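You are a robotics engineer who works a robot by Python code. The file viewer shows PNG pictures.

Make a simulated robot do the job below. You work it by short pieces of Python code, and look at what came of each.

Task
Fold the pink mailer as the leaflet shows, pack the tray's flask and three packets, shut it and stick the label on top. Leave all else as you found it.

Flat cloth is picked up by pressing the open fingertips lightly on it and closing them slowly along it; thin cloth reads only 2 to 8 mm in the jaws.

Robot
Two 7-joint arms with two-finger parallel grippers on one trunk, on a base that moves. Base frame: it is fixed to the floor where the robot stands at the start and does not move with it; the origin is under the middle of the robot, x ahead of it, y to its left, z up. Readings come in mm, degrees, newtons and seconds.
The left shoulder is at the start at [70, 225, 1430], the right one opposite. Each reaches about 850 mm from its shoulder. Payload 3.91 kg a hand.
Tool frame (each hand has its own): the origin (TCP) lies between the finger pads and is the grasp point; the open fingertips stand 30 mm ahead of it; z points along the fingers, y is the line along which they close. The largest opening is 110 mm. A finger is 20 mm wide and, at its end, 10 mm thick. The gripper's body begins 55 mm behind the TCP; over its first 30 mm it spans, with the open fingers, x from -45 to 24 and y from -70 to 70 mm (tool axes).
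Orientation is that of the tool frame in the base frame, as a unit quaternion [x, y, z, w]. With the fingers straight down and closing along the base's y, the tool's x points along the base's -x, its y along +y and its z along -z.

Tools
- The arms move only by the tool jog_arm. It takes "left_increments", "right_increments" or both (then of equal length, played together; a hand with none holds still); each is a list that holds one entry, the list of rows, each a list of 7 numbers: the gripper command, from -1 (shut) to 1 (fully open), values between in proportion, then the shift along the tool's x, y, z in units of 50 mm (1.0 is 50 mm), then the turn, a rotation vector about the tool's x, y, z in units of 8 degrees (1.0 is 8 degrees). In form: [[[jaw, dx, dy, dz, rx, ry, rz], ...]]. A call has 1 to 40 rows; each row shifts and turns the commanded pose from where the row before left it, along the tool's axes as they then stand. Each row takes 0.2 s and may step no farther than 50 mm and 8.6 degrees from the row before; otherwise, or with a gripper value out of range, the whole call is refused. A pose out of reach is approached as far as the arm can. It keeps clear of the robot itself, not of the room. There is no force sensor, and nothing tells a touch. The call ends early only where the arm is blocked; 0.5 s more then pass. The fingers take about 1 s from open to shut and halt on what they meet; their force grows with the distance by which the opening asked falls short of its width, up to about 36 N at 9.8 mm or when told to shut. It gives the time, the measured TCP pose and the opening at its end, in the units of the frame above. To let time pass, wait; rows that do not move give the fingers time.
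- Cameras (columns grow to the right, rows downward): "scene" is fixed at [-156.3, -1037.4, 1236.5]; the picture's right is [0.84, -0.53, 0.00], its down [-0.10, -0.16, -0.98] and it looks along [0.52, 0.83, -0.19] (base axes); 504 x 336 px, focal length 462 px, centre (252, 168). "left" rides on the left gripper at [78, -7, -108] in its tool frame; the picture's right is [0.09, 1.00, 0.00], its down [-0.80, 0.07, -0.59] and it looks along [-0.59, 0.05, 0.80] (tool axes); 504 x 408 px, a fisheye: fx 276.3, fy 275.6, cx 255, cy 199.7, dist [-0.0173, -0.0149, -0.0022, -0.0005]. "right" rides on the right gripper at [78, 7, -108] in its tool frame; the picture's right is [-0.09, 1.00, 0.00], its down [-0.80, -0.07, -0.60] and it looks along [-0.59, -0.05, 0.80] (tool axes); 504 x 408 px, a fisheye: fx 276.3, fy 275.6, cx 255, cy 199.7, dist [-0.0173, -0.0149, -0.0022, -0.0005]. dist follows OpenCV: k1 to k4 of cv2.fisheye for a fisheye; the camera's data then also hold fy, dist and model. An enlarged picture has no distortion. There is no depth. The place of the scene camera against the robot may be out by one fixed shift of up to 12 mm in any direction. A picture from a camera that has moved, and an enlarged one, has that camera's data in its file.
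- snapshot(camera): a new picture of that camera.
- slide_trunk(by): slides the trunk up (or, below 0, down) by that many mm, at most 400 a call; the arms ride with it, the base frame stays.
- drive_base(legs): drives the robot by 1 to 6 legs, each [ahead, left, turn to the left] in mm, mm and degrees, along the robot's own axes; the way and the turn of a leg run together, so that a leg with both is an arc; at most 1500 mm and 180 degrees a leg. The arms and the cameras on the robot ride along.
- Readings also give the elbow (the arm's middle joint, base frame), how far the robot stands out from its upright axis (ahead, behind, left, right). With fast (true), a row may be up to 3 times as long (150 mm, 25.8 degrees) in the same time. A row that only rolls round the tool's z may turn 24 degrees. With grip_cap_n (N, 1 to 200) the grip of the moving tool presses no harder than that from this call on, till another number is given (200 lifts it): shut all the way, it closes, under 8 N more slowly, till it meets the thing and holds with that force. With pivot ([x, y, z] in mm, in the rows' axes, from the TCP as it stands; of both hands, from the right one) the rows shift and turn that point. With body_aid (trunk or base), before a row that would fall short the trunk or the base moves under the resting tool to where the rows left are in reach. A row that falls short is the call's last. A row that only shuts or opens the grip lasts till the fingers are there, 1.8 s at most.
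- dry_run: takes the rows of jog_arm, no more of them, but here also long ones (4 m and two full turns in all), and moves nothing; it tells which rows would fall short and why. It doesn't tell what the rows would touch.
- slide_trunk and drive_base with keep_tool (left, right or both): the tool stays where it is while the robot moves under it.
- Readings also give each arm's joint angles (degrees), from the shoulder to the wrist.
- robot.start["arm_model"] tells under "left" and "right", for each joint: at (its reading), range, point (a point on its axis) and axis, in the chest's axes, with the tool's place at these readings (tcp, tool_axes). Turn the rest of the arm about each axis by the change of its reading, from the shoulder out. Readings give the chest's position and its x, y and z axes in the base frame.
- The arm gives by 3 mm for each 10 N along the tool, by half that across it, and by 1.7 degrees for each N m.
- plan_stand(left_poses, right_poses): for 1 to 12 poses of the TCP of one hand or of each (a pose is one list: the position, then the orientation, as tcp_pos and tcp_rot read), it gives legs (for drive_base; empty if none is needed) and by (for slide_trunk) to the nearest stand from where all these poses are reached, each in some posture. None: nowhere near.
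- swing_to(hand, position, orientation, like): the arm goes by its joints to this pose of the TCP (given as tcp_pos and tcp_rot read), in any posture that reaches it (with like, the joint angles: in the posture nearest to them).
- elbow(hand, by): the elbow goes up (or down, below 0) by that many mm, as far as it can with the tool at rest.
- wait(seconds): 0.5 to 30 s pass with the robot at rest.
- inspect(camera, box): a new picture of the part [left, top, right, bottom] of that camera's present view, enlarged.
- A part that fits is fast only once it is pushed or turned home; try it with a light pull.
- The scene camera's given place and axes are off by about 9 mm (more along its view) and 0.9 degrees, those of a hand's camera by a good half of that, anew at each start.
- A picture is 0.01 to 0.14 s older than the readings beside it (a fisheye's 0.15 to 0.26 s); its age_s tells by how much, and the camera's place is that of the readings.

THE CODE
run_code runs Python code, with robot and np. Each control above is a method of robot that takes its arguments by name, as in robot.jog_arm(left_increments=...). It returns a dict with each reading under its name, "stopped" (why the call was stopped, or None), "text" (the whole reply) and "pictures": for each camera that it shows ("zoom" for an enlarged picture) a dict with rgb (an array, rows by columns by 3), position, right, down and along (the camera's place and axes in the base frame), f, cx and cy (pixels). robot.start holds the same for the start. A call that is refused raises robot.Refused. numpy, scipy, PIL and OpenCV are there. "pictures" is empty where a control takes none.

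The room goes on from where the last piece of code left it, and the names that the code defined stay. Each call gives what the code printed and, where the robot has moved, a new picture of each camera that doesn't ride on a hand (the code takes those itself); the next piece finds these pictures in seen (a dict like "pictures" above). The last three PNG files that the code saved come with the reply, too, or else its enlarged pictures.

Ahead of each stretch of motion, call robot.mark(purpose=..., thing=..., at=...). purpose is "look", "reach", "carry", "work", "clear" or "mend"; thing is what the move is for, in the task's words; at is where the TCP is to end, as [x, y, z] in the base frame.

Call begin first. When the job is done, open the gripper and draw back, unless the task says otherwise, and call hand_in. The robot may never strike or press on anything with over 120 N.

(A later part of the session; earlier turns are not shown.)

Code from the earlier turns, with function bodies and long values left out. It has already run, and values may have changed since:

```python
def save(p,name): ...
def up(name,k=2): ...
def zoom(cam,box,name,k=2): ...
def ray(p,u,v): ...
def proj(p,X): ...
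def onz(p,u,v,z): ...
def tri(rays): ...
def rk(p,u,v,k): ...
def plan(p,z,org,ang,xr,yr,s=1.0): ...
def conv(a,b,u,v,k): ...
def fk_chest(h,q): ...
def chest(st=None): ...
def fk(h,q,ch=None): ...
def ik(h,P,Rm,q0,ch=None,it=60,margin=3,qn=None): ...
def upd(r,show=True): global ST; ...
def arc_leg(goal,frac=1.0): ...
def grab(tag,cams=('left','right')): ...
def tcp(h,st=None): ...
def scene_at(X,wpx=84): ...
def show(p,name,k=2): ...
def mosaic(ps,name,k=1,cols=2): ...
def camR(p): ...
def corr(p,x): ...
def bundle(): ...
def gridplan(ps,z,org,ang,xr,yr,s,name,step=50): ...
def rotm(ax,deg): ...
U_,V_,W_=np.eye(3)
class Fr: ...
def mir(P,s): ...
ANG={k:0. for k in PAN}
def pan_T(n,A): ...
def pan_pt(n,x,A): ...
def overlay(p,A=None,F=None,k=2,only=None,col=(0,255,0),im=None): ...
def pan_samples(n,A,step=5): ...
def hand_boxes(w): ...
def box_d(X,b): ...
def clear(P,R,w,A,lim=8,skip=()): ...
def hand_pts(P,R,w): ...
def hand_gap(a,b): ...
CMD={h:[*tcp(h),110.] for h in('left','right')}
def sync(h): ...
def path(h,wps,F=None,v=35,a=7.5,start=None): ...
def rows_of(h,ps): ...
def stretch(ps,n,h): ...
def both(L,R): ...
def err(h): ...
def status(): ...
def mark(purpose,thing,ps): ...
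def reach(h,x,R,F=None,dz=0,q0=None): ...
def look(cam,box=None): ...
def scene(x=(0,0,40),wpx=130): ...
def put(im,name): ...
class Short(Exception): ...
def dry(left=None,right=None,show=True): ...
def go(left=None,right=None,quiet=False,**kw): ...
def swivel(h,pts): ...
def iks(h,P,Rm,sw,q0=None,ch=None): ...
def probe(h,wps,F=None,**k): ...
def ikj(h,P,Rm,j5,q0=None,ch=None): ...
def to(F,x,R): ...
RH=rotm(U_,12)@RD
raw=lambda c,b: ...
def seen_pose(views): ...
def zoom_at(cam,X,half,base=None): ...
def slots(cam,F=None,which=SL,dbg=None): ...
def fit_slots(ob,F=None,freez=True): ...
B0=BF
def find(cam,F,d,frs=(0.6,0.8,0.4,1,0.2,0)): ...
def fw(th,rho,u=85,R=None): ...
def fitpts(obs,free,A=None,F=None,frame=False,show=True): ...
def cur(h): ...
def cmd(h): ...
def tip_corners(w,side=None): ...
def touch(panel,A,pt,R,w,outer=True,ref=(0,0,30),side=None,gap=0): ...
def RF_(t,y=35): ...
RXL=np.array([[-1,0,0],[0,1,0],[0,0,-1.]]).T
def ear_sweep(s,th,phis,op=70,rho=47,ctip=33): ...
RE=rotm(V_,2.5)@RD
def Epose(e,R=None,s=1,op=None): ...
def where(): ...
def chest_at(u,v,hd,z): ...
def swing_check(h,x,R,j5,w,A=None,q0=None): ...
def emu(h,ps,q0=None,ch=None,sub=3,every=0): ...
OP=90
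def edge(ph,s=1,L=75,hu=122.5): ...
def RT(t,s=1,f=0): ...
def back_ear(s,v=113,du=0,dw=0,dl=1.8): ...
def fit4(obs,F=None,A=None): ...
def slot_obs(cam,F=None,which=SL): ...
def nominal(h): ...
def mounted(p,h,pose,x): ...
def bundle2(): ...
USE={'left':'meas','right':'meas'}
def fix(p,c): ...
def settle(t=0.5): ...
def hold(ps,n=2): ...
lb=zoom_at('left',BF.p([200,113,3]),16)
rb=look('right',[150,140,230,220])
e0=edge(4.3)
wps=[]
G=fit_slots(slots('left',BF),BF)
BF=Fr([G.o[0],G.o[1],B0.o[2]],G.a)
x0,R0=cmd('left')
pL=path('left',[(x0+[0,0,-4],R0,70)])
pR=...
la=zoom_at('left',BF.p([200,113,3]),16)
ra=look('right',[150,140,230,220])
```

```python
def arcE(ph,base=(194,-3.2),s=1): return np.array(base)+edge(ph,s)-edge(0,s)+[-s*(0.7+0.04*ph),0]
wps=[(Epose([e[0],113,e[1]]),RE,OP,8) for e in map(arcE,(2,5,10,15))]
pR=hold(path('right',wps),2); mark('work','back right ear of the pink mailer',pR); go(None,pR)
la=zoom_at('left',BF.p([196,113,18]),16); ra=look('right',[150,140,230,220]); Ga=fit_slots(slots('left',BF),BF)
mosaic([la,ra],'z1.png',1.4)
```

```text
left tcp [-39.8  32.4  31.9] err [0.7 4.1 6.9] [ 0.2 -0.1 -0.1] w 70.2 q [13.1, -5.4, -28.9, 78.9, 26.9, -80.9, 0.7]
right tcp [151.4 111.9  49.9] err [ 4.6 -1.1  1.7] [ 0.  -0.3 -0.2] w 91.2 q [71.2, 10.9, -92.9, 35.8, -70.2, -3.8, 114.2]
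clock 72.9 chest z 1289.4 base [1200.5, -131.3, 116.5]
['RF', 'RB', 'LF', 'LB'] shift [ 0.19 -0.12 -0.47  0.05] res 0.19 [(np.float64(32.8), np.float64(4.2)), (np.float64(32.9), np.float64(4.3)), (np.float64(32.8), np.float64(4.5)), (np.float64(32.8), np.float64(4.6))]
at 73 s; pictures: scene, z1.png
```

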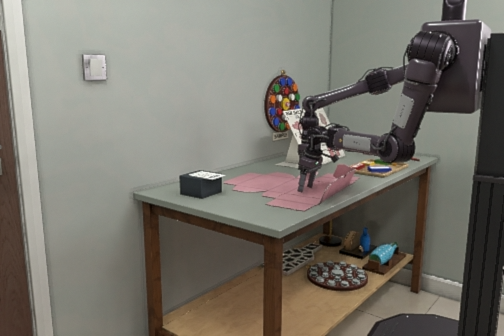

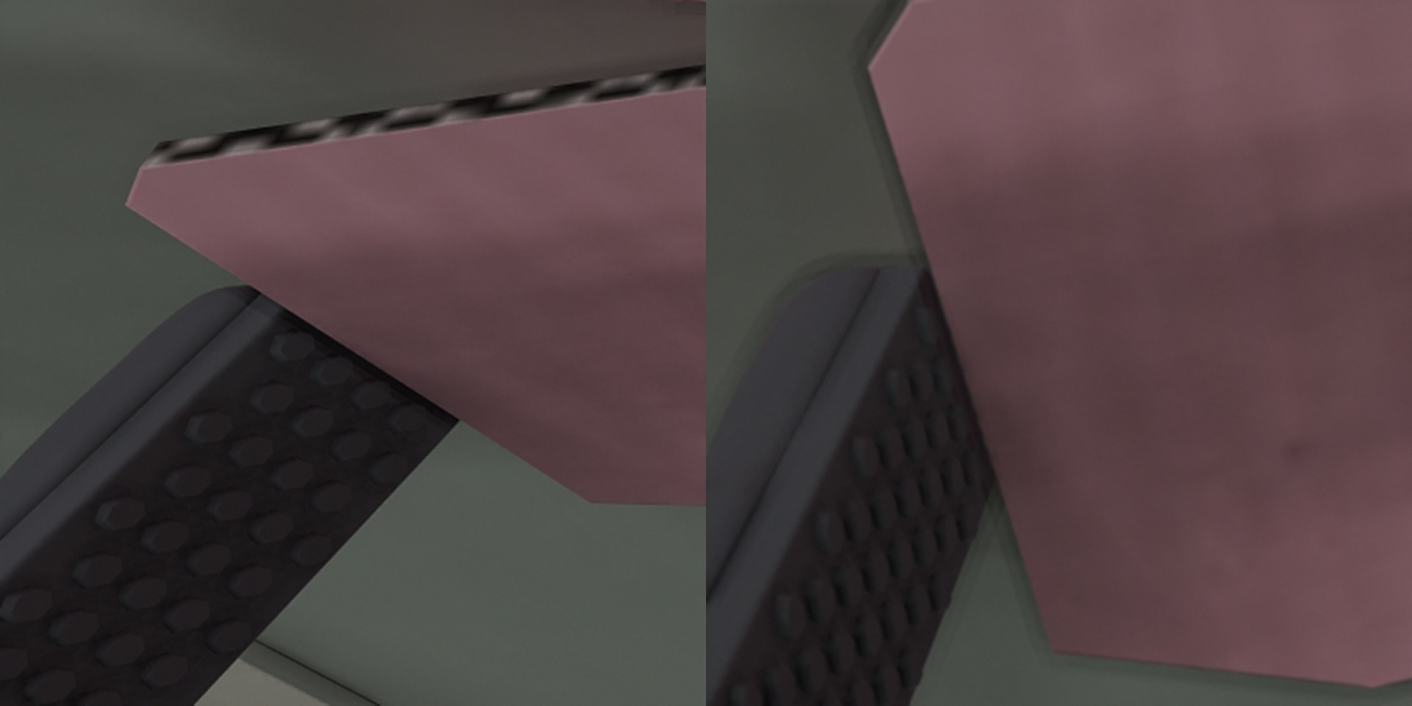

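```python
def arcR(ph,dl=3.6,s=1,bias=(-1,-1.7)): return edge(ph,s,75-dl)+[s*bias[0],bias[1]]
print(arcE(15),arcR(15))
wps=[(Epose([e[0],113,e[1]]),RE,OP,10) for e in map(arcR,(21,28,35,42,49,56))]
pR=hold(path('right',wps),2); mark('work','back right ear of the pink mailer',pR); go(None,pR)
la=zoom_at('left',BF.p([165,113,58]),25); ra=look('right',[130,120,250,240]); Ga=fit_slots(slots('left',BF),BF)
mosaic([la,ra],'z1.png',1.4)
```

```text
[190.46796078  16.2540211 ] [190.7906278   15.57227254]
left tcp [-39.8  32.4  31.9] err [0.7 4.1 6.9] [ 0.2 -0.1 -0.1] w 70.2 q [13.1, -5.4, -29.0, 78.9, 26.9, -80.9, 0.7]
right tcp [121.7 112.5  90.4] err [ 2.9 -0.5  1.6] [-0.  -0.1 -0.1] w 90.3 q [74.2, 11.2, -90.0, 41.8, -75.0, -6.0, 119.3]
clock 75.3 chest z 1289.4 base [1200.5, -131.3, 116.5]
['RF', 'RB', 'LF', 'LB'] shift [ 0.14 -0.08 -0.49  0.04] res 0.2 [(np.float64(32.8), np.float64(4.3)), (np.float64(32.9), np.float64(4.3)), (np.float64(32.8), np.float64(4.5)), (np.float64(32.8), np.float64(4.6))]
at 75 s; pictures: scene, z1.png
```

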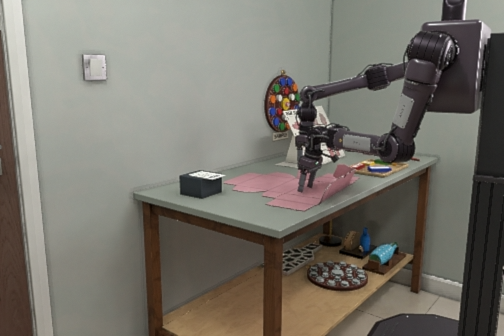

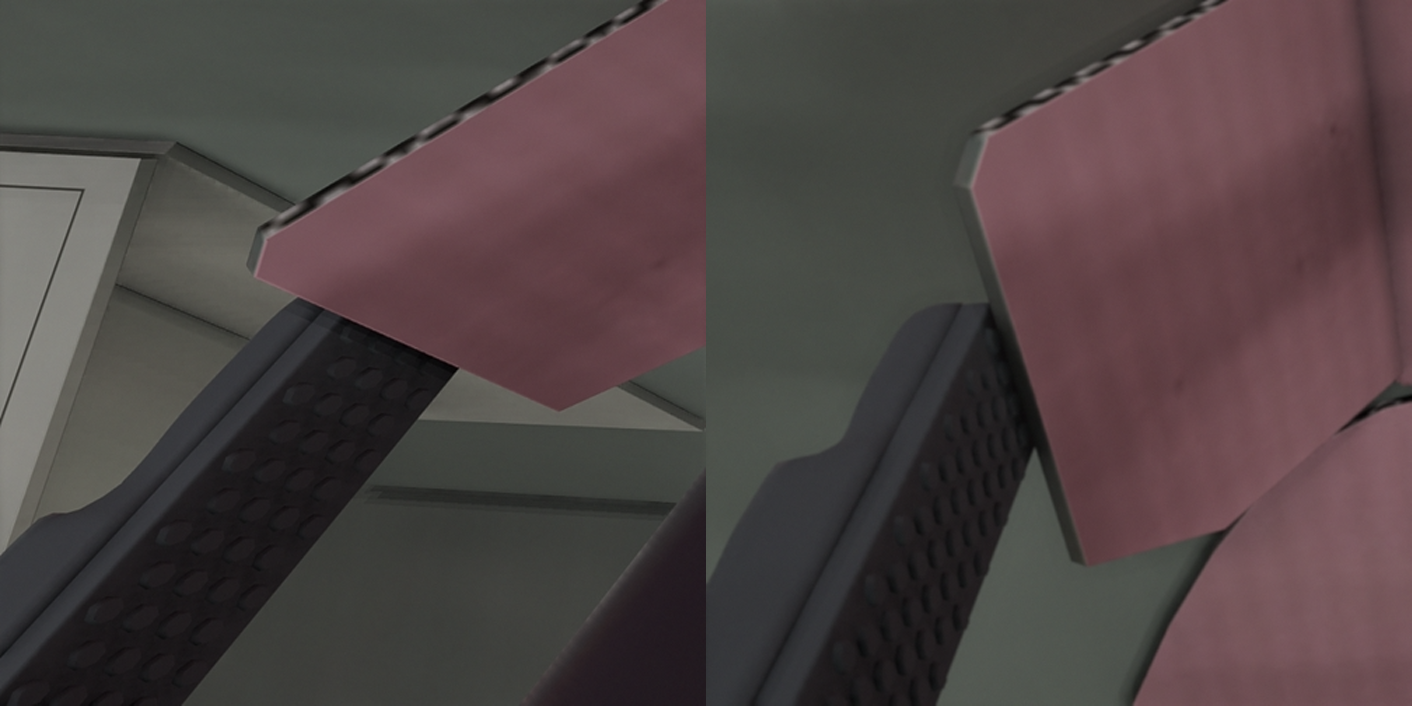

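```python
a,b,c=back_ear(1,du=-1.5,dw=-1.3)
pR=path('right',[a[-1]])+hold(path('right',b,start=(*BF.pose(a[-1][0],a[-1][1]),90)),4)
pR+=path('right',c,start=pR[-1]); pR=hold(pR,2)
mark('work','back right ear of the pink mailer',pR); go(None,pR)
la=zoom_at('left',BF.p([85,113,15]),45); ra=look('right',[150,100,330,280])
mosaic([overlay(la,dict(ANG,earBR=168),k=1.4,only=['earBR']),overlay(ra,dict(ANG,earBR=168),k=1.4,only=['earBR'])],'z1.png',1)
```

```text
left tcp [-39.8  32.4  31.9] err [0.7 4.1 6.9] [ 0.3 -0.2 -0. ] w 70.2 q [13.1, -5.4, -28.9, 78.9, 26.9, -80.9, 0.7]
right tcp [ 67.8 113.4  46.3] err [0.1 0.4 0.9] [ 0.2 -0.2 -0. ] w 30.4 q [66.6, 9.5, -84.0, 34.1, -63.6, 6.1, 110.1]
clock 78.6 chest z 1289.4 base [1200.5, -131.3, 116.5]
at 79 s; pictures: scene, z1.png
```

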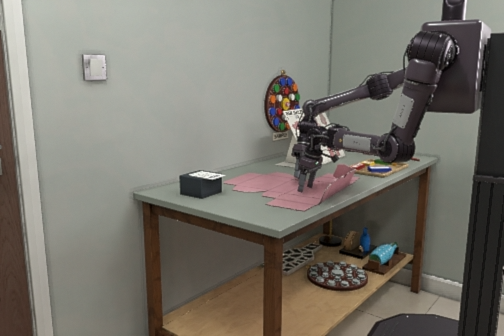

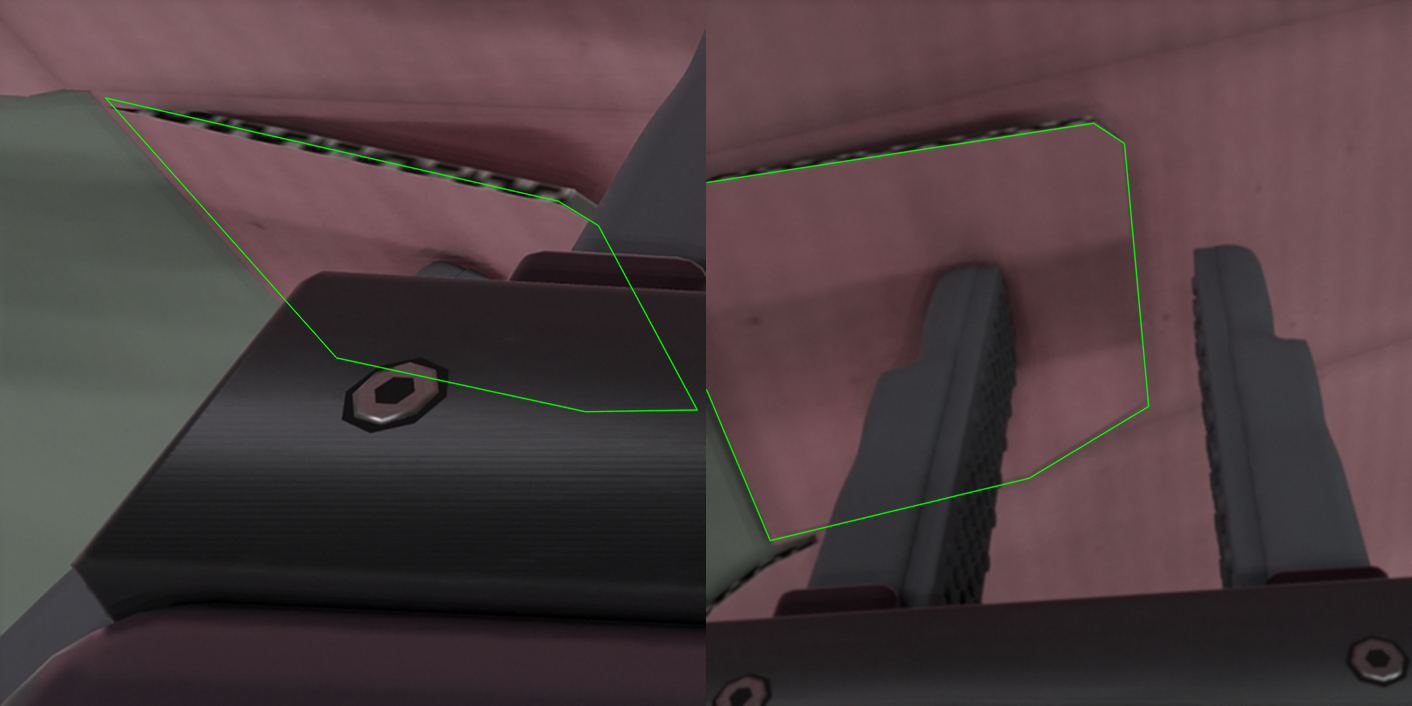

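```python
def check(pL,pR,A=None,lim=5,step=1):
    pL,pR=both(pL,pR); n=len(pL or pR)
    for i in range(0,n,step):
        s={}
        for h,p in(('left',pL),('right',pR)):
            P,R,w=p[i] if p else CMD[h]; s[h]=(BF.i(P),BF.R.T@R,w)
        print(i,*[f"{h[0]} {s[h][0].round()} {round(s[h][2])} low {hand_pts(*s[h])[:,2].min():.0f} {clear(*s[h],A or ANG,lim=lim)}" for h,p in(('left',pL),('right',pR)) if p],'gap',round(hand_gap(s['left'],s['right'])))
ANG['earBR']=89
x,R=cmd('right')
phis=[-22,0,20,40,60,80,100,115,130,140]
wL=ear_sweep(-1,72,phis)
HR=np.array([45,22,45.])
pR=path('right',[(x+[0,0,-4],R,30),(x+[0,0,-4],R,30),(x+[2,-5,45],R,30,25),(x+[0,-45,50],RT(10,1,6),50,25),(HR+[5,10,25],RH,70,20),(HR,RH,70,15)])
xl,Rl=cmd('left')
pL=path('left',[(xl+[0,-2,25],Rl,70),([-75,0,110],rotm(W_,-15)@RH,70),([-135,-110,125],rotm(W_,-60)@RH,70),(wL[0][0]+[0,-10,55],wL[0][1],70),(wL[0][0],wL[0][1],70)],v=35)
print(len(pL),len(pR)); check(pL,pR); dry(pL,pR); _=emu('left',pL+path('left',wL,start=pL[-1]),every=3)
```

```text
17 11
0 l [-40.  26.  50.] 70 low 19 {} r [ 68. 113.  43.] 30 low 6 {'back/tip-1': 4.8, 'earBR/body': 2.9} gap 51
1 l [-52.  17.  70.] 70 low 39 {} r [ 68. 113.  41.] 30 low 4 {'back/tip-1': 3.5, 'earBR/body': 1.6} gap 67
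2 l [-63.   9.  90.] 70 low 59 {} r [ 68. 113.  41.] 30 low 4 {'back/tip-1': 3.5, 'earBR/body': 1.6} gap 82
3 l [-75.   0. 110.] 70 low 79 {} r [ 68. 112.  56.] 30 low 19 {} gap 94
4 l [-85. -18. 112.] 70 low 81 {} r [ 69. 110.  72.] 30 low 34 {} gap 109
5 l [-95. -37. 115.] 70 low 84 {} r [ 70. 108.  88.] 30 low 50 {} gap 131
6 l [-105.  -55.  117.] 70 low 86 {} r [69. 97. 92.] 35 low 54 {} gap 141
7 l [-115.  -73.  120.] 70 low 89 {} r [69. 84. 93.] 42 low 56 {} gap 144
8 l [-125.  -92.  122.] 70 low 91 {} r [68. 72. 95.] 48 low 58 {} gap 149
9 l [-135. -110.  125.] 70 low 94 {} r [65. 62. 91.] 53 low 55 {} gap 157
10 l [-140. -122.  119.] 70 low 84 {} r [61. 55. 86.] 57 low 51 {} gap 158
11 l [-146. -135.  113.] 70 low 76 {} r [57. 47. 80.] 62 low 46 {} gap 156
12 l [-151. -147.  107.] 70 low 67 {} r [53. 39. 75.] 66 low 42 {} gap 152
13 l [-157. -159.  100.] 70 low 59 {} r [50. 32. 69.] 70 low 38 {} gap 147
14 l [-162. -172.   94.] 70 low 52 {} r [48. 28. 61.] 70 low 30 {} gap 151
15 l [-162. -167.   67.] 70 low 24 {} r [47. 25. 53.] 70 low 22 {} gap 148
16 l [-162. -162.   39.] 70 low -3 {} r [45. 22. 45.] 70 low 14 {} gap 145
every row is in reach
0 [-40.  26.  50.] [ 13.  -4. -30.  82.  28. -84.   1.] 0.1
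3 [-75.   0. 110.] [  8.   1. -26.  99.  22. -95. -10.] 0.1
6 [-105.  -55.  117.] [ -4.  -2. -16. 113.  12. -98. -33.] 0.0
9 [-135. -110.  125.] [ -15.   -8.   -7.  123.    3. -102.  -58.] 0.2
12 [-151. -147.  107.] [-26.   5. -11. 130.  -4. -90. -62.] 0.0
15 [-162. -167.   67.] [-30.  23. -18. 128.  -5. -76. -56.] 0.2
18 [-170. -142.   46.] [-27.  19. -15. 122.  -8. -74. -58.] 0.0
21 [-157. -104.   58.] [-19.  15. -16. 118. -10. -79. -59.] 0.1
24 [-114.  -91.   62.] [-11.  17. -26. 115.  -6. -81. -53.] 0.1
26 [-94. -99.  60.] [ -9.  19. -32. 114.  -3. -82. -50.] 0.1
at 79 s; pictures: scene
```

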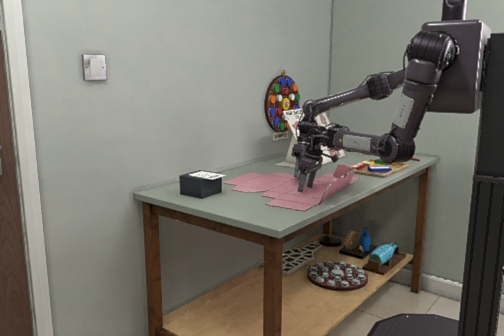

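```python
wL=ear_sweep(-1,74,phis,ctip=38)
pL=path('left',[(xl+[0,-2,25],Rl,70),([-75,0,110],rotm(W_,-15)@RH,70),([-135,-110,125],rotm(W_,-60)@RH,70),(wL[0][0]+[0,-12,55],wL[0][1],70),(wL[0][0]+[0,-6,3],wL[0][1],70)],v=35)
mark('reach','front left ear of the pink mailer',pL); go(pL,pR)
r=upd(robot.elbow(hand='right',by=-160)); print(r['text']); status()
mosaic([overlay(look('left'),k=1.5),overlay(look('right'),k=1.5)],'z1.png')
put(overlay(scene((0,0,40),130),k=2),'z2.png')
```

```text
left tcp [-160.5 -164.4   52.7] err [2.  3.3 2.6] [ 0.1 -0.   0. ] w 70.3 q [53.3, 53.1, -97.2, 122.4, -56.7, -51.8, 55.2]
right tcp [43.9 21.9 46.6] err [-1.1 -0.1  1.6] [-0.1  0.1  0.2] w 70.6 q [63.7, 17.8, -90.2, 74.8, -66.2, -31.2, 139.9]
clock 85.4 chest z 1291.6 base [1200.5, -131.3, 116.5]
clock: 87.9
left_tcp_pos: [912.7, 88.1, 834.6]
left_tcp_rot: [-0.229, 0.963, 0.136, -0.033]
left_grip_width: 70.3
left_joint angles: [54.5, 52.9, -98.3, 122.5, -56.7, -51.4, 56.0]
left_elbow: [694.9, -127.2, 1172.8]
right_tcp_pos: [1011.3, 346.4, 828.9]
right_tcp_rot: [0.848, -0.52, -0.089, -0.053]
right_grip_width: 70.6
right_joint angles: [16.1, 1.8, -25.3, 81.9, -34.4, -83.6, 59.0]
right_elbow: [1327.4, 122.6, 1005.8]
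trunk travel left (down, up): [-785.0, 155.0]
robot x, y, heading: [1200.5, -131.3, 116.5]
stands out: [545.0, 265.0, 521.0, 290.0]
chest position: [1199.6, -126.7, 1290.2]
chest axes: [[-0.4456, 0.8952, -0.0034], [-0.8952, -0.4456, -0.001], [-0.0024, 0.0026, 1.0]]
left tcp [-160.5 -164.5   52.6] err [2.  3.2 2.5] [0.1 0.1 0. ] w 70.3 q [54.5, 52.9, -98.3, 122.5, -56.7, -51.4, 56.0]
right tcp [43.7 21.9 46.9] err [-1.3 -0.1  1.9] [-0.1  0.2  0.3] w 70.6 q [16.1, 1.8, -25.3, 81.9, -34.4, -83.6, 59.0]
clock 87.9 chest z 1290.2 base [1200.5, -131.3, 116.5]
at 88 s; pictures: scene, z1.png, z2.png
```

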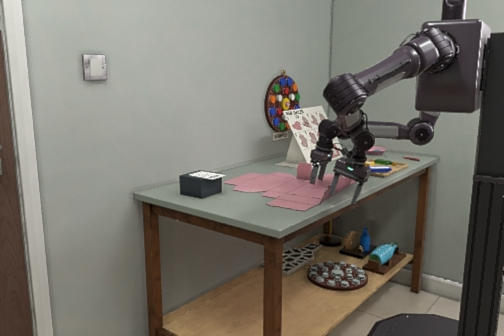

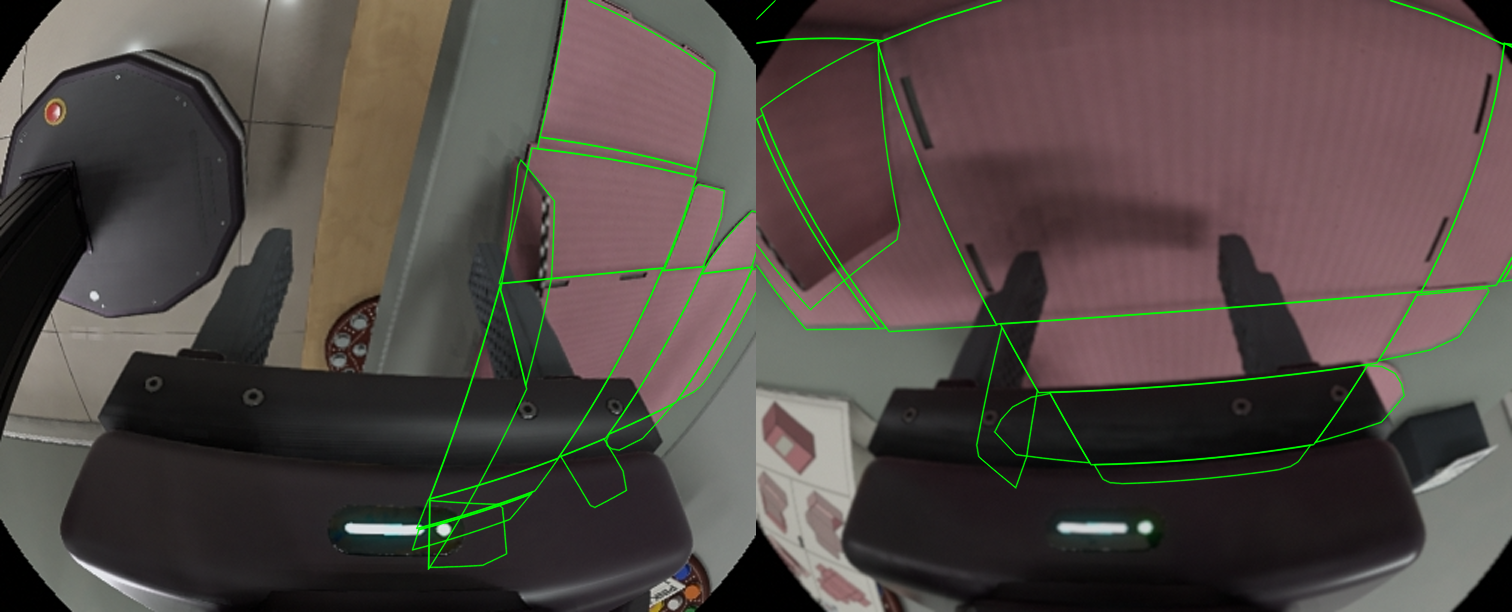

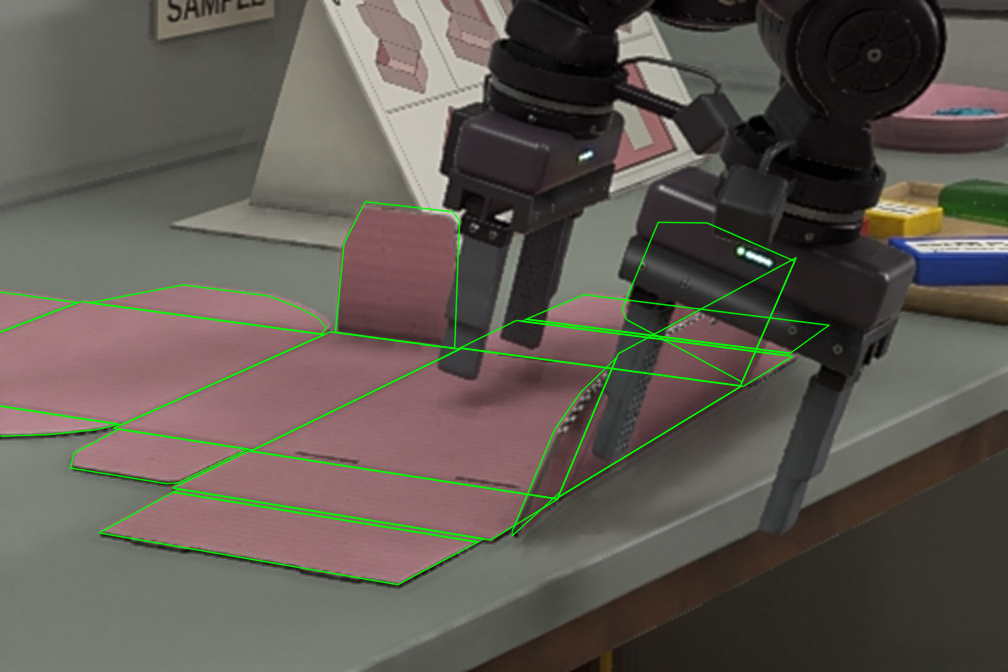

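```python
sync('left'); sync('right'); USE['right']='meas'
G=fit_slots(slots('right',BF),BF); BF=Fr([G.o[0],G.o[1],B0.o[2]],G.a)
pR=path('right',[([40,22,35],RH,70,12),([40,22,27.5],RH,70,4)]); mark('reach','floor of the pink mailer',pR); go(None,pR)
pL=hold(path('left',[(x,R,w,22) for x,R,w in wL]),1)
mark('work','front left ear of the pink mailer',pL); go(pL)
put(overlay(look('left'),dict(ANG,earFL=140),k=2,only=['front','earFL','floor']),'z1.png')
```

```text
['RF', 'RB', 'LF', 'LB'] shift [-1.68 -3.04 -0.72  0.05] res 0.3 [(np.float64(32.6), np.float64(4.5)), (np.float64(32.6), np.float64(4.3)), (np.float64(32.4), np.float64(3.8)), (np.float64(32.4), np.float64(4.1))]
left tcp [-158.5 -161.4   53.1] err [ 0.5 -0.1  0.5] [-0.1 -0.1 -0.1] w 70.3 q [54.5, 52.7, -98.3, 122.2, -56.7, -51.2, 55.8]
right tcp [40.7 21.5 31.8] err [ 0.7 -0.5  4.3] [ 0.2 -0.1 -0.4] w 70.1 q [17.0, 3.0, -28.8, 79.6, -32.1, -80.9, 60.4]
clock 89.2 chest z 1290.4 base [1200.5, -131.3, 116.5]
left tcp [ -96.  -100.1   66.3] err [-2.1 -1.5  1.2] [-0. -0. -0.] w 70.5 q [58.7, 36.5, -92.8, 109.9, -69.9, -46.0, 66.2]
right tcp [40.6 21.8 31.8] err [ 0.6 -0.2  4.3] [ 0.2 -0.  -0.4] w 70.2 q [16.9, 3.1, -29.0, 79.6, -31.9, -80.7, 60.5]
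clock 91.7 chest z 1292.0 base [1200.5, -131.3, 116.5]
at 92 s; pictures: scene, z1.png
```

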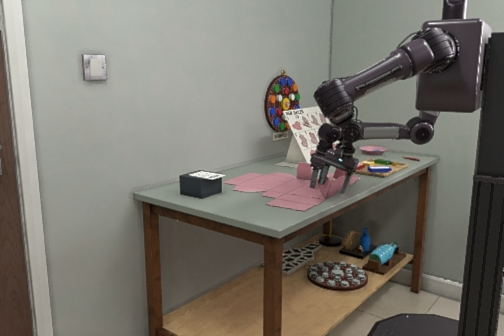

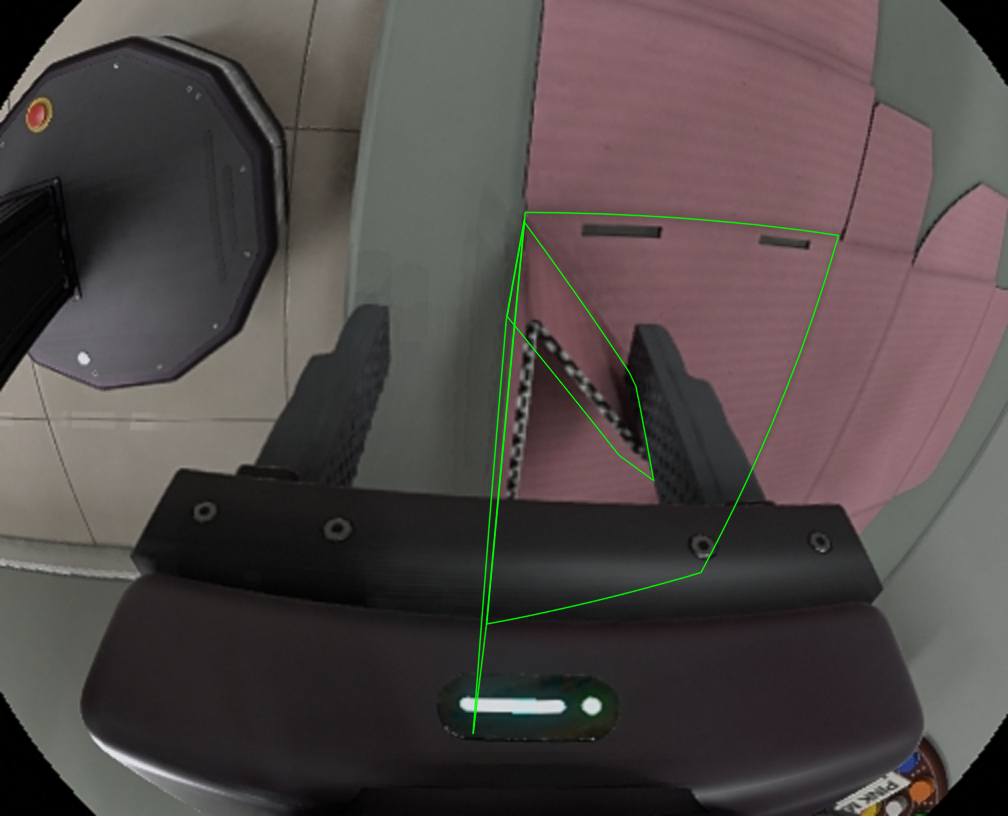

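```python
T=rotm(U_,13); Rw=T@RXL; xp=np.array([-122.5,-79,0])+T@np.array([30,3.5,68])
pL=path('left',[(xp,Rw,9)]); pL=hold(pL,6); mark('work','front left ear of the pink mailer',pL); go(pL,grip_cap_n=9)
show(look('left',[170,90,350,270]),'z1.png')
REL=RT(2.5,-1)
pL=path('left',[(xp+T@[0,3,25],Rw,30),(xp+T@[-5,8,58],Rw,50),([-140,0,125],rotm(W_,35)@rotm(U_,7)@RXL,80),(Epose([-204,113,45],REL,-1),REL,OP),(Epose([-202,113,4],REL,-1),REL,OP,20)],v=30)
check(pL,None,dict(ANG,earFL=90),step=2); dry(pL)
```

```text
left tcp [-93.9 -92.7  66.6] err [-1.4 -1.8 -0.5] [ 0.2 -0.2 -0.3] w 46.4 q [59.4, 35.4, -91.4, 107.3, -71.9, -41.7, 65.5]
right tcp [40.6 21.8 31.8] err [ 0.6 -0.2  4.3] [ 0.2 -0.  -0.4] w 70.2 q [16.9, 3.1, -28.9, 79.6, -32.0, -80.7, 60.5]
clock 93.6 chest z 1291.9 base [1200.5, -131.3, 116.5]
0 l [-93. -94.  92.] 30 low 57 {'front/tip-1': -2.4} gap 37
2 l [-97. -96. 125.] 50 low 88 {} gap 48
4 l [-114.  -58.  125.] 62 low 88 {} gap 56
6 l [-131.  -19.  125.] 74 low 89 {'earFL/tip-1': 4.0} gap 52
8 l [-143.   14.  119.] 81 low 84 {'earFL/tip-1': 3.8} gap 58
10 l [-148.   42.  107.] 84 low 74 {} gap 65
12 l [-153.   71.   95.] 86 low 64 {} gap 78
14 l [-158.   99.   83.] 89 low 52 {} gap 90
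16 l [-160.  113.   63.] 90 low 31 {} gap 98
18 l [-158.  113.   36.] 90 low 4 {'earBL/tip+1': 4.8} gap 94
every row is in reach
at 94 s; pictures: scene, z1.png
```

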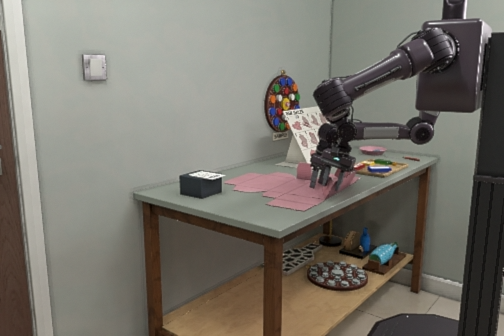

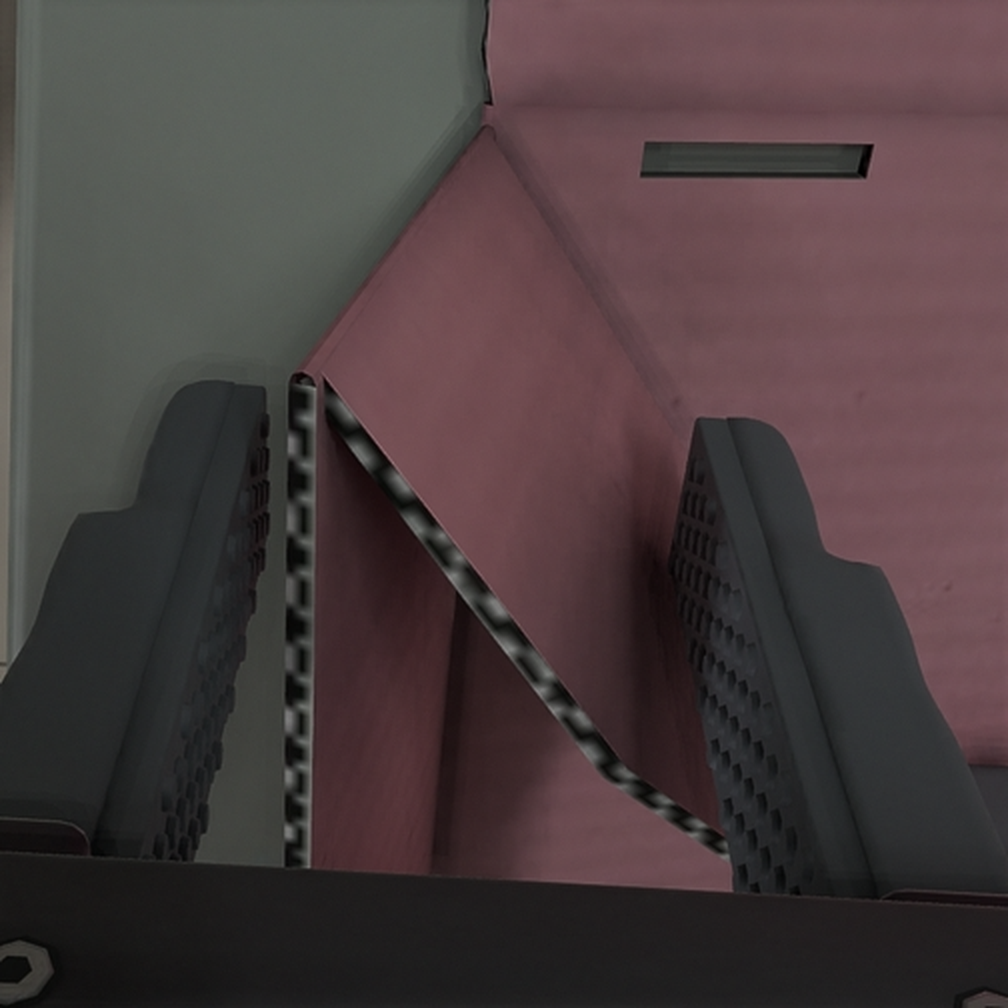

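```python
settle(1.5); status(); show(look('left',[170,90,350,270]),'z1.png')
```

```text
left tcp [-93.5 -92.4  66.7] err [-1.  -1.5 -0.4] [0.3 0.  0. ] w 17.8 q [59.4, 35.3, -91.3, 107.2, -72.1, -41.8, 65.7]
right tcp [40.6 21.8 31.8] err [ 0.6 -0.2  4.3] [ 0.2 -0.  -0.4] w 70.2 q [16.9, 3.1, -29.0, 79.6, -31.9, -80.7, 60.5]
clock 95.6 chest z 1292.0 base [1200.5, -131.3, 116.5]
at 96 s; pictures: scene, z1.png
```

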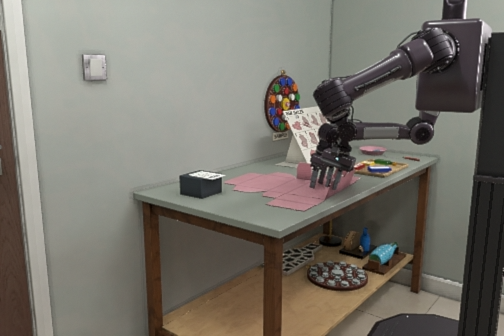

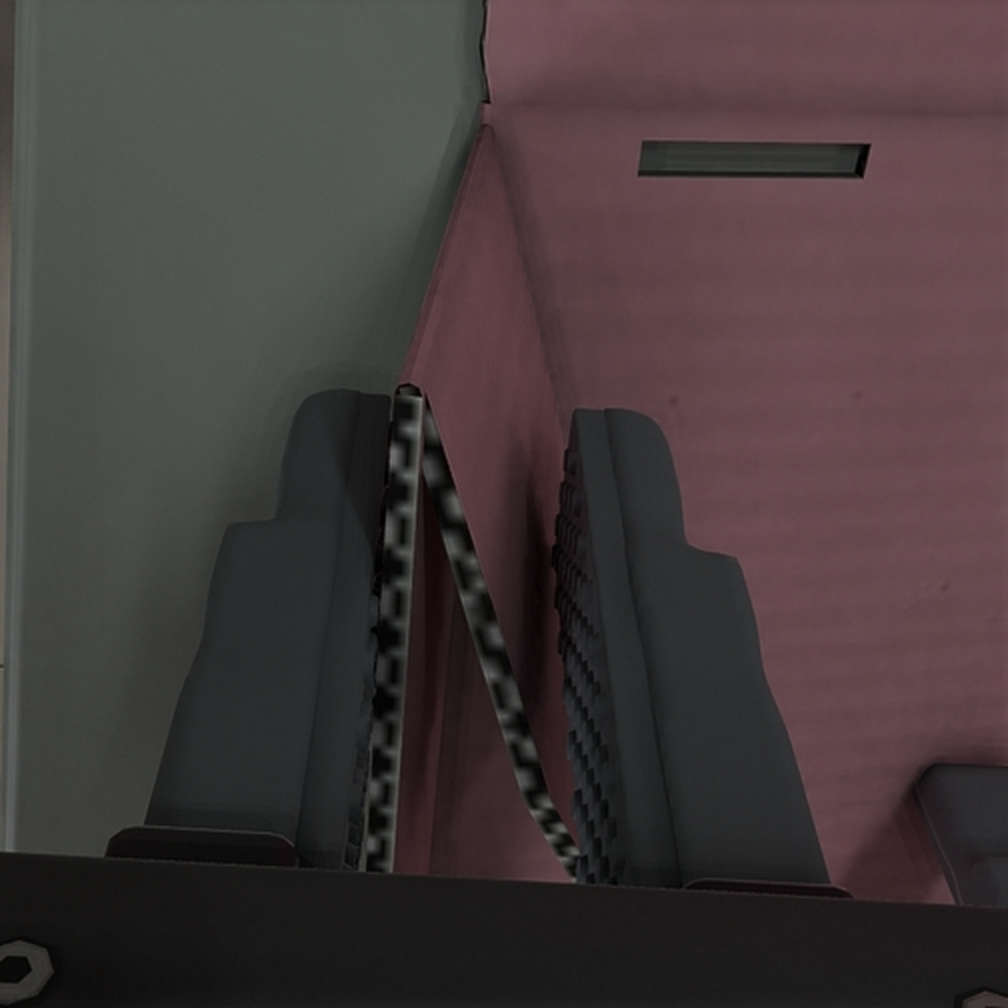

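```python
p0=hold(path('left',[(xp,Rw,9)]),2); go(p0,grip_cap_n=200)
pL=path('left',[(xp+T@[0,3,25],Rw,30),(xp+T@[-5,8,62],Rw,50),([-140,0,130],rotm(W_,35)@rotm(U_,7)@RXL,80),(Epose([-204,113,45],REL,-1),REL,OP),(Epose([-202,113,4],REL,-1),REL,OP,20)],v=30)
pL=hold(pL,2); mark('reach','back left ear of the pink mailer',pL); go(pL)
USE['left']='cmd'; Ft=Fr(BF.o+[0,0,1.25],BF.a)
l2=look('left',[250,90,450,290]); put(overlay(l2,F=Ft,k=2,only=['earBL','innerL','sideL']),'z2.png')
s1=scene((-30,0,40),110); put(overlay(s1,dict(ANG,earFL=90),k=2),'z1.png')
```

```text
left tcp [-94.2 -91.9  66.9] err [-1.7 -1.  -0.2] [ 0.4 -0.1 -0. ] w 7.8 q [59.3, 35.5, -91.3, 107.3, -71.7, -42.0, 65.5]
right tcp [40.6 21.8 31.8] err [ 0.6 -0.2  4.3] [ 0.2 -0.  -0.4] w 70.2 q [16.9, 3.1, -28.9, 79.6, -32.0, -80.8, 60.4]
clock 96.3 chest z 1291.8 base [1200.5, -131.3, 116.5]
left tcp [-157.   112.7   37.5] err [ 1.3 -0.3  1.5] [ 0.4  0.2 -0.3] w 89.7 q [71.4, 12.8, -99.8, 38.0, -65.7, 1.4, 116.8]
right tcp [41.  21.5 31.8] err [ 1.  -0.5  4.3] [ 0.1 -0.1 -0.2] w 70.2 q [16.9, 3.2, -29.1, 79.4, -32.0, -80.6, 60.4]
clock 100.8 chest z 1292.9 base [1200.5, -131.3, 116.5]
at 101 s; pictures: scene, z2.png, z1.png
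```

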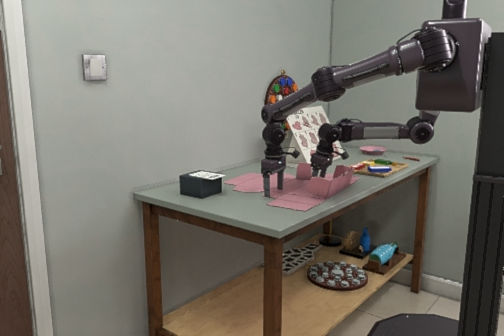

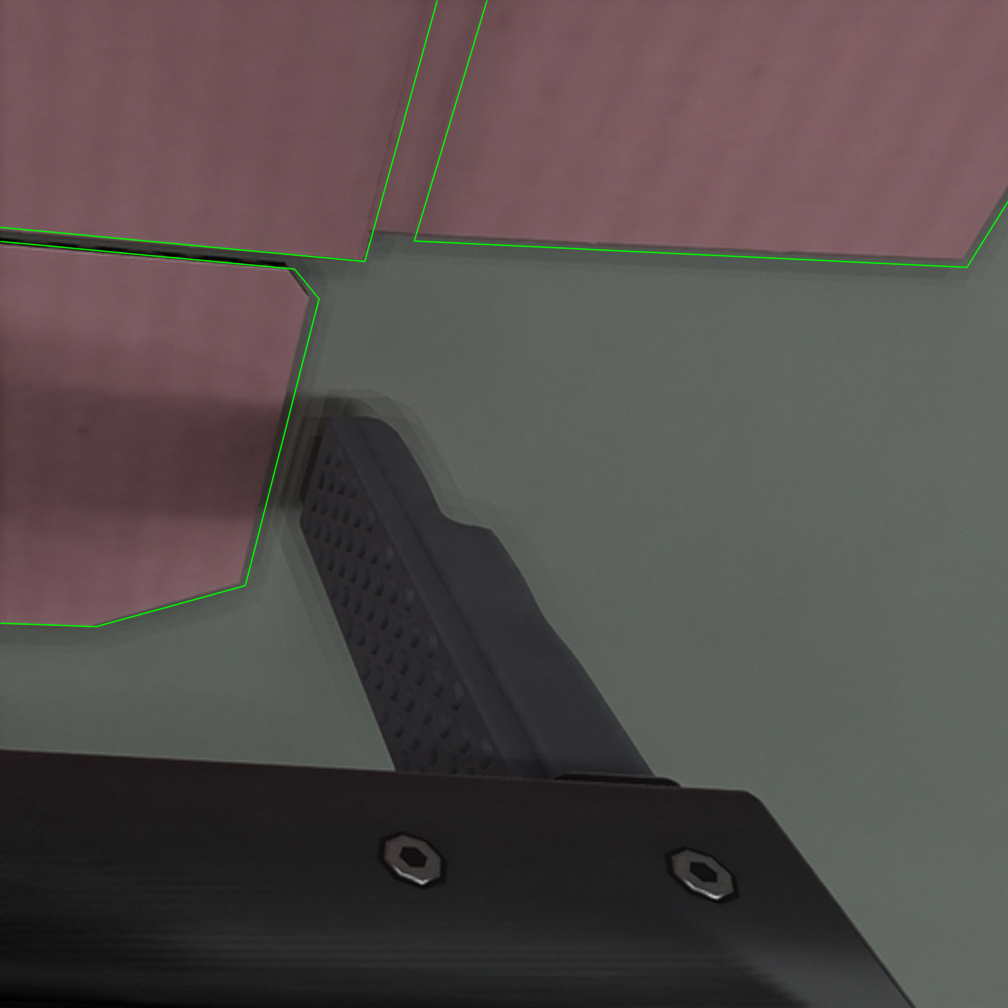

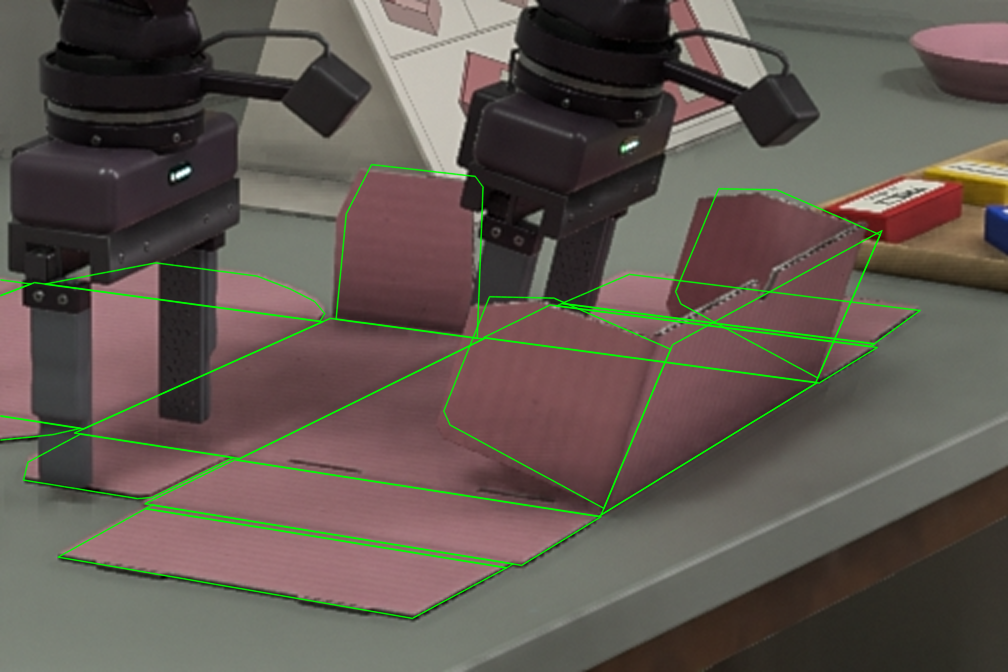

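```python
ANG.update(front=76,earFL=92,earBR=95)
obs=[(l2,2,[-284.5,73,1.25],(962,260)),(l2,2,[-197.5,86,1.25],(309,298)),(l2,2,[-197.5,138,1.25],(241,583)),(l2,2,[-173,150,1.25],(97,625)),(l2,2,[-202.5,80,1.25],(362,259))]+slot_obs('left',which=['LB'])
G=fit4(obs); P,R=CMD['left'][:2]
Eg=G.i(P+R@[0,44.85,30]); Ec=BF.i(P+R@[0,45,30]); print('E in G',Eg.round(2),'cmd',Ec.round(2)); bias=(Ec-Eg)[[0,2]]; print(bias)
EL=lambda e,R=None,op=90:(Epose([e[0]+bias[0],113,e[1]+bias[1]],REL if R is None else R,-1,op),REL if R is None else R,op)
wps=[(*EL((-199.5,-1.3)),6),(*EL((-194.7,-1.3)),3)]
pL=hold(path('left',wps),2)
arc=lambda ph,dl:edge(ph,-1,75-dl)
pL=pL+hold(path('left',[(*EL(arc(ph,dl)),8) for ph,dl in((2,3.4),(5,3.6),(10,3.6),(15,3.6))],start=pL[-1]),2)
mark('work','back left ear of the pink mailer',pL); go(pL)
la=zoom_at('right',BF.p([-196,113,18]),20); ra=look('left',[280,130,370,220])
mosaic([la,ra],'z1.png',1.4)
```

```text
shift [ 1.78  1.74 -0.02  0.56] res [0.21 0.51 0.3  0.58 0.6  0.39]
E in G [-202.53  113.25    4.03] cmd [-202.  113.    4.]
[ 0.52780842 -0.03016636]
left tcp [-148.3  111.9   48.9] err [-0.7 -1.1 -0.3] [ 0.3  0.4 -0.3] w 90.3 q [73.6, 13.0, -101.7, 41.0, -66.5, 2.4, 120.0]
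right tcp [40.9 21.5 31.8] err [ 0.9 -0.5  4.3] [ 0.1 -0.1 -0.2] w 70.2 q [16.8, 3.1, -28.9, 79.6, -32.1, -80.7, 60.4]
clock 103.3 chest z 1292.2 base [1200.5, -131.3, 116.5]
at 103 s; pictures: scene, z1.png
```

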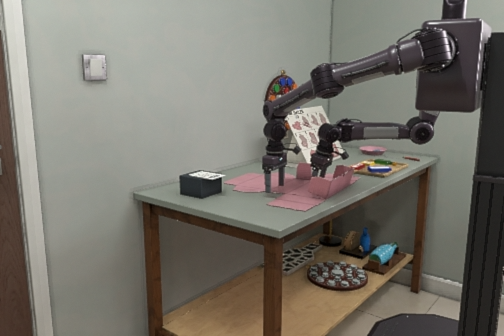

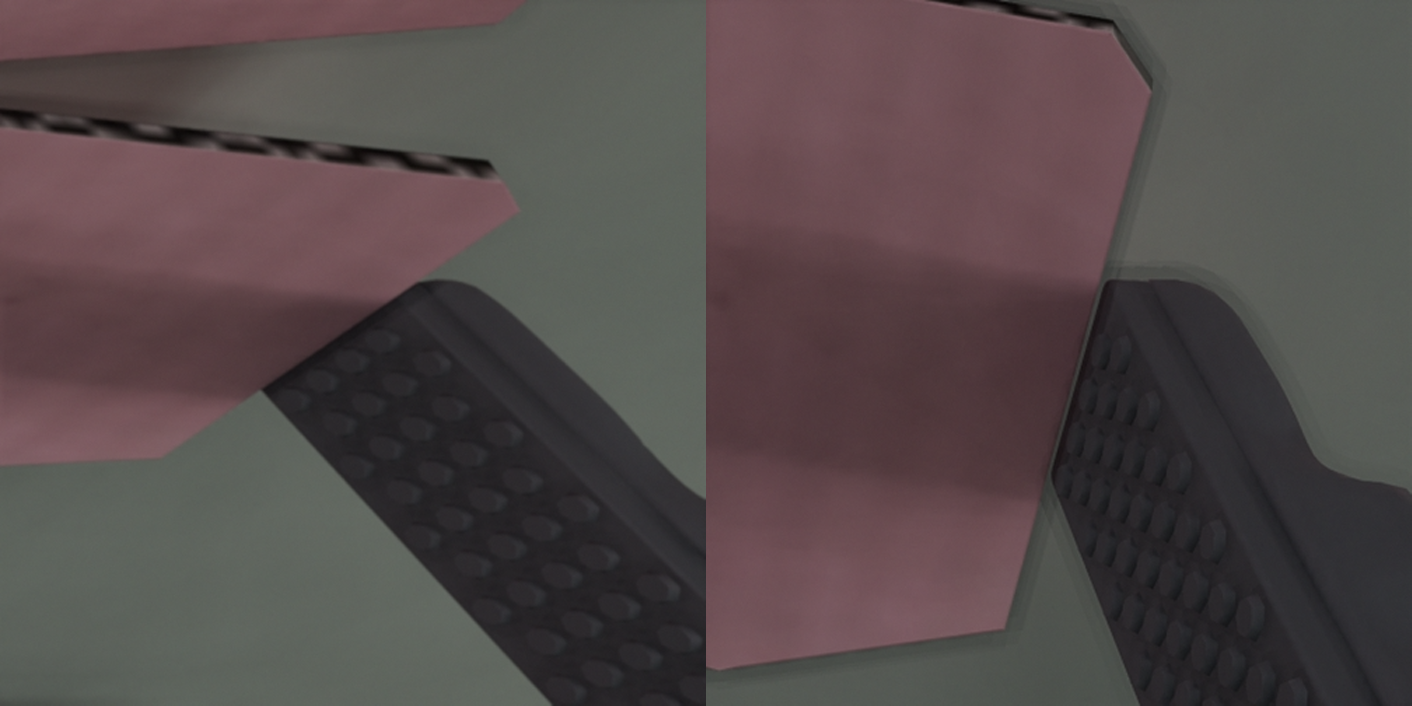

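```python
pL=hold(path('left',[(*EL(arc(ph,4.2)),10) for ph in(21,28,35,42,49,56)]),2)
mark('work','back left ear of the pink mailer',pL); go(pL)
la=zoom_at('right',BF.p([-165,113,58]),25); ra=look('left',[260,110,380,230])
mosaic([la,ra],'z1.png',1.4)
```

```text
left tcp [-119.8  111.7   89.3] err [-0.8 -1.3 -0.6] [ 0.1 -0.1 -0.1] w 90.1 q [76.9, 12.8, -98.7, 46.0, -71.1, 0.6, 124.1]
right tcp [41.  21.6 31.8] err [ 1.  -0.4  4.3] [ 0.1 -0.1 -0.3] w 70.2 q [16.9, 3.1, -29.0, 79.5, -32.0, -80.7, 60.4]
clock 105.6 chest z 1292.2 base [1200.5, -131.3, 116.5]
at 106 s; pictures: scene, z1.png
```

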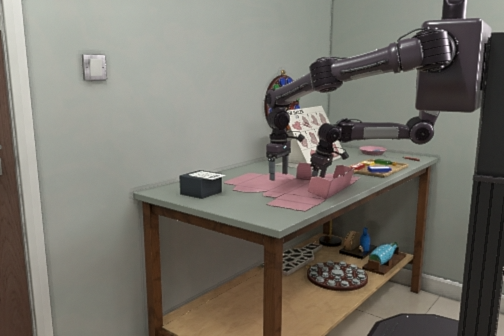

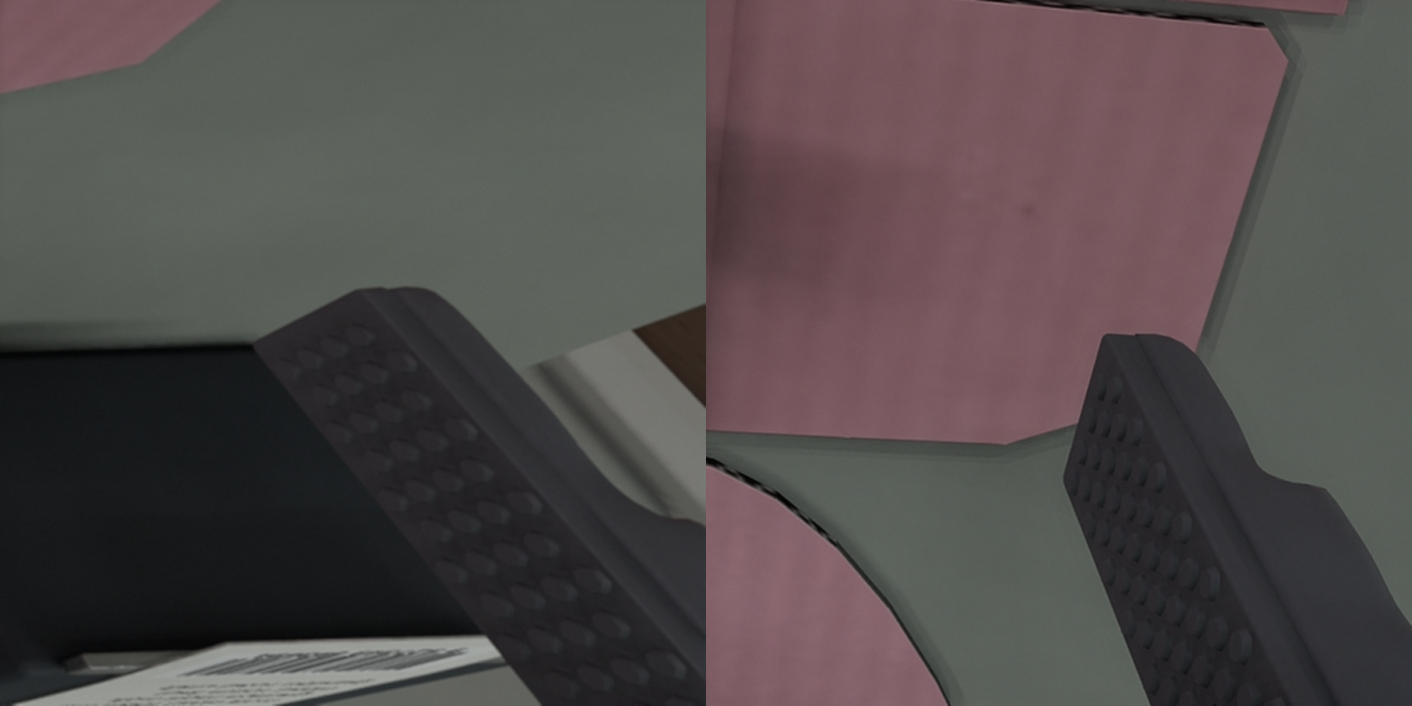

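```python
G2=fit_slots(slots('right',BF),BF)
pL=hold(path('left',[(*EL((-195,35)),25),(*EL((-202,14)),25),(*EL((-201,2)),12),(*EL((-199.5,-2.8)),5),(*EL((-193.3,-2.8)),3.2)]),3)
mark('mend','back left ear of the pink mailer',pL); go(pL)
la=zoom_at('right',BF.p([-197,113,3]),20); ra=look('left',[280,130,370,220])
mosaic([la,ra],'z1.png',1.4)
```

```text
['RF', 'LF', 'LB'] shift [ 1.74  0.43 -1.31  0.2 ] res 0.35 [(np.float64(32.6), np.float64(4.3)), (np.float64(32.0), np.float64(3.5)), (np.float64(32.1), np.float64(4.0))]
left tcp [-150.7  113.1   30.3] err [-1.6  0.1  1.2] [ 0.1  0.6 -0.1] w 90.4 q [71.1, 10.2, -101.2, 34.6, -65.3, 2.6, 116.7]
right tcp [41.  21.6 31.8] err [ 1.  -0.4  4.3] [ 0.1 -0.1 -0.3] w 70.2 q [16.9, 3.1, -29.0, 79.5, -32.0, -80.6, 60.4]
clock 108.1 chest z 1292.2 base [1200.5, -131.3, 116.5]
at 108 s; pictures: scene, z1.png
```

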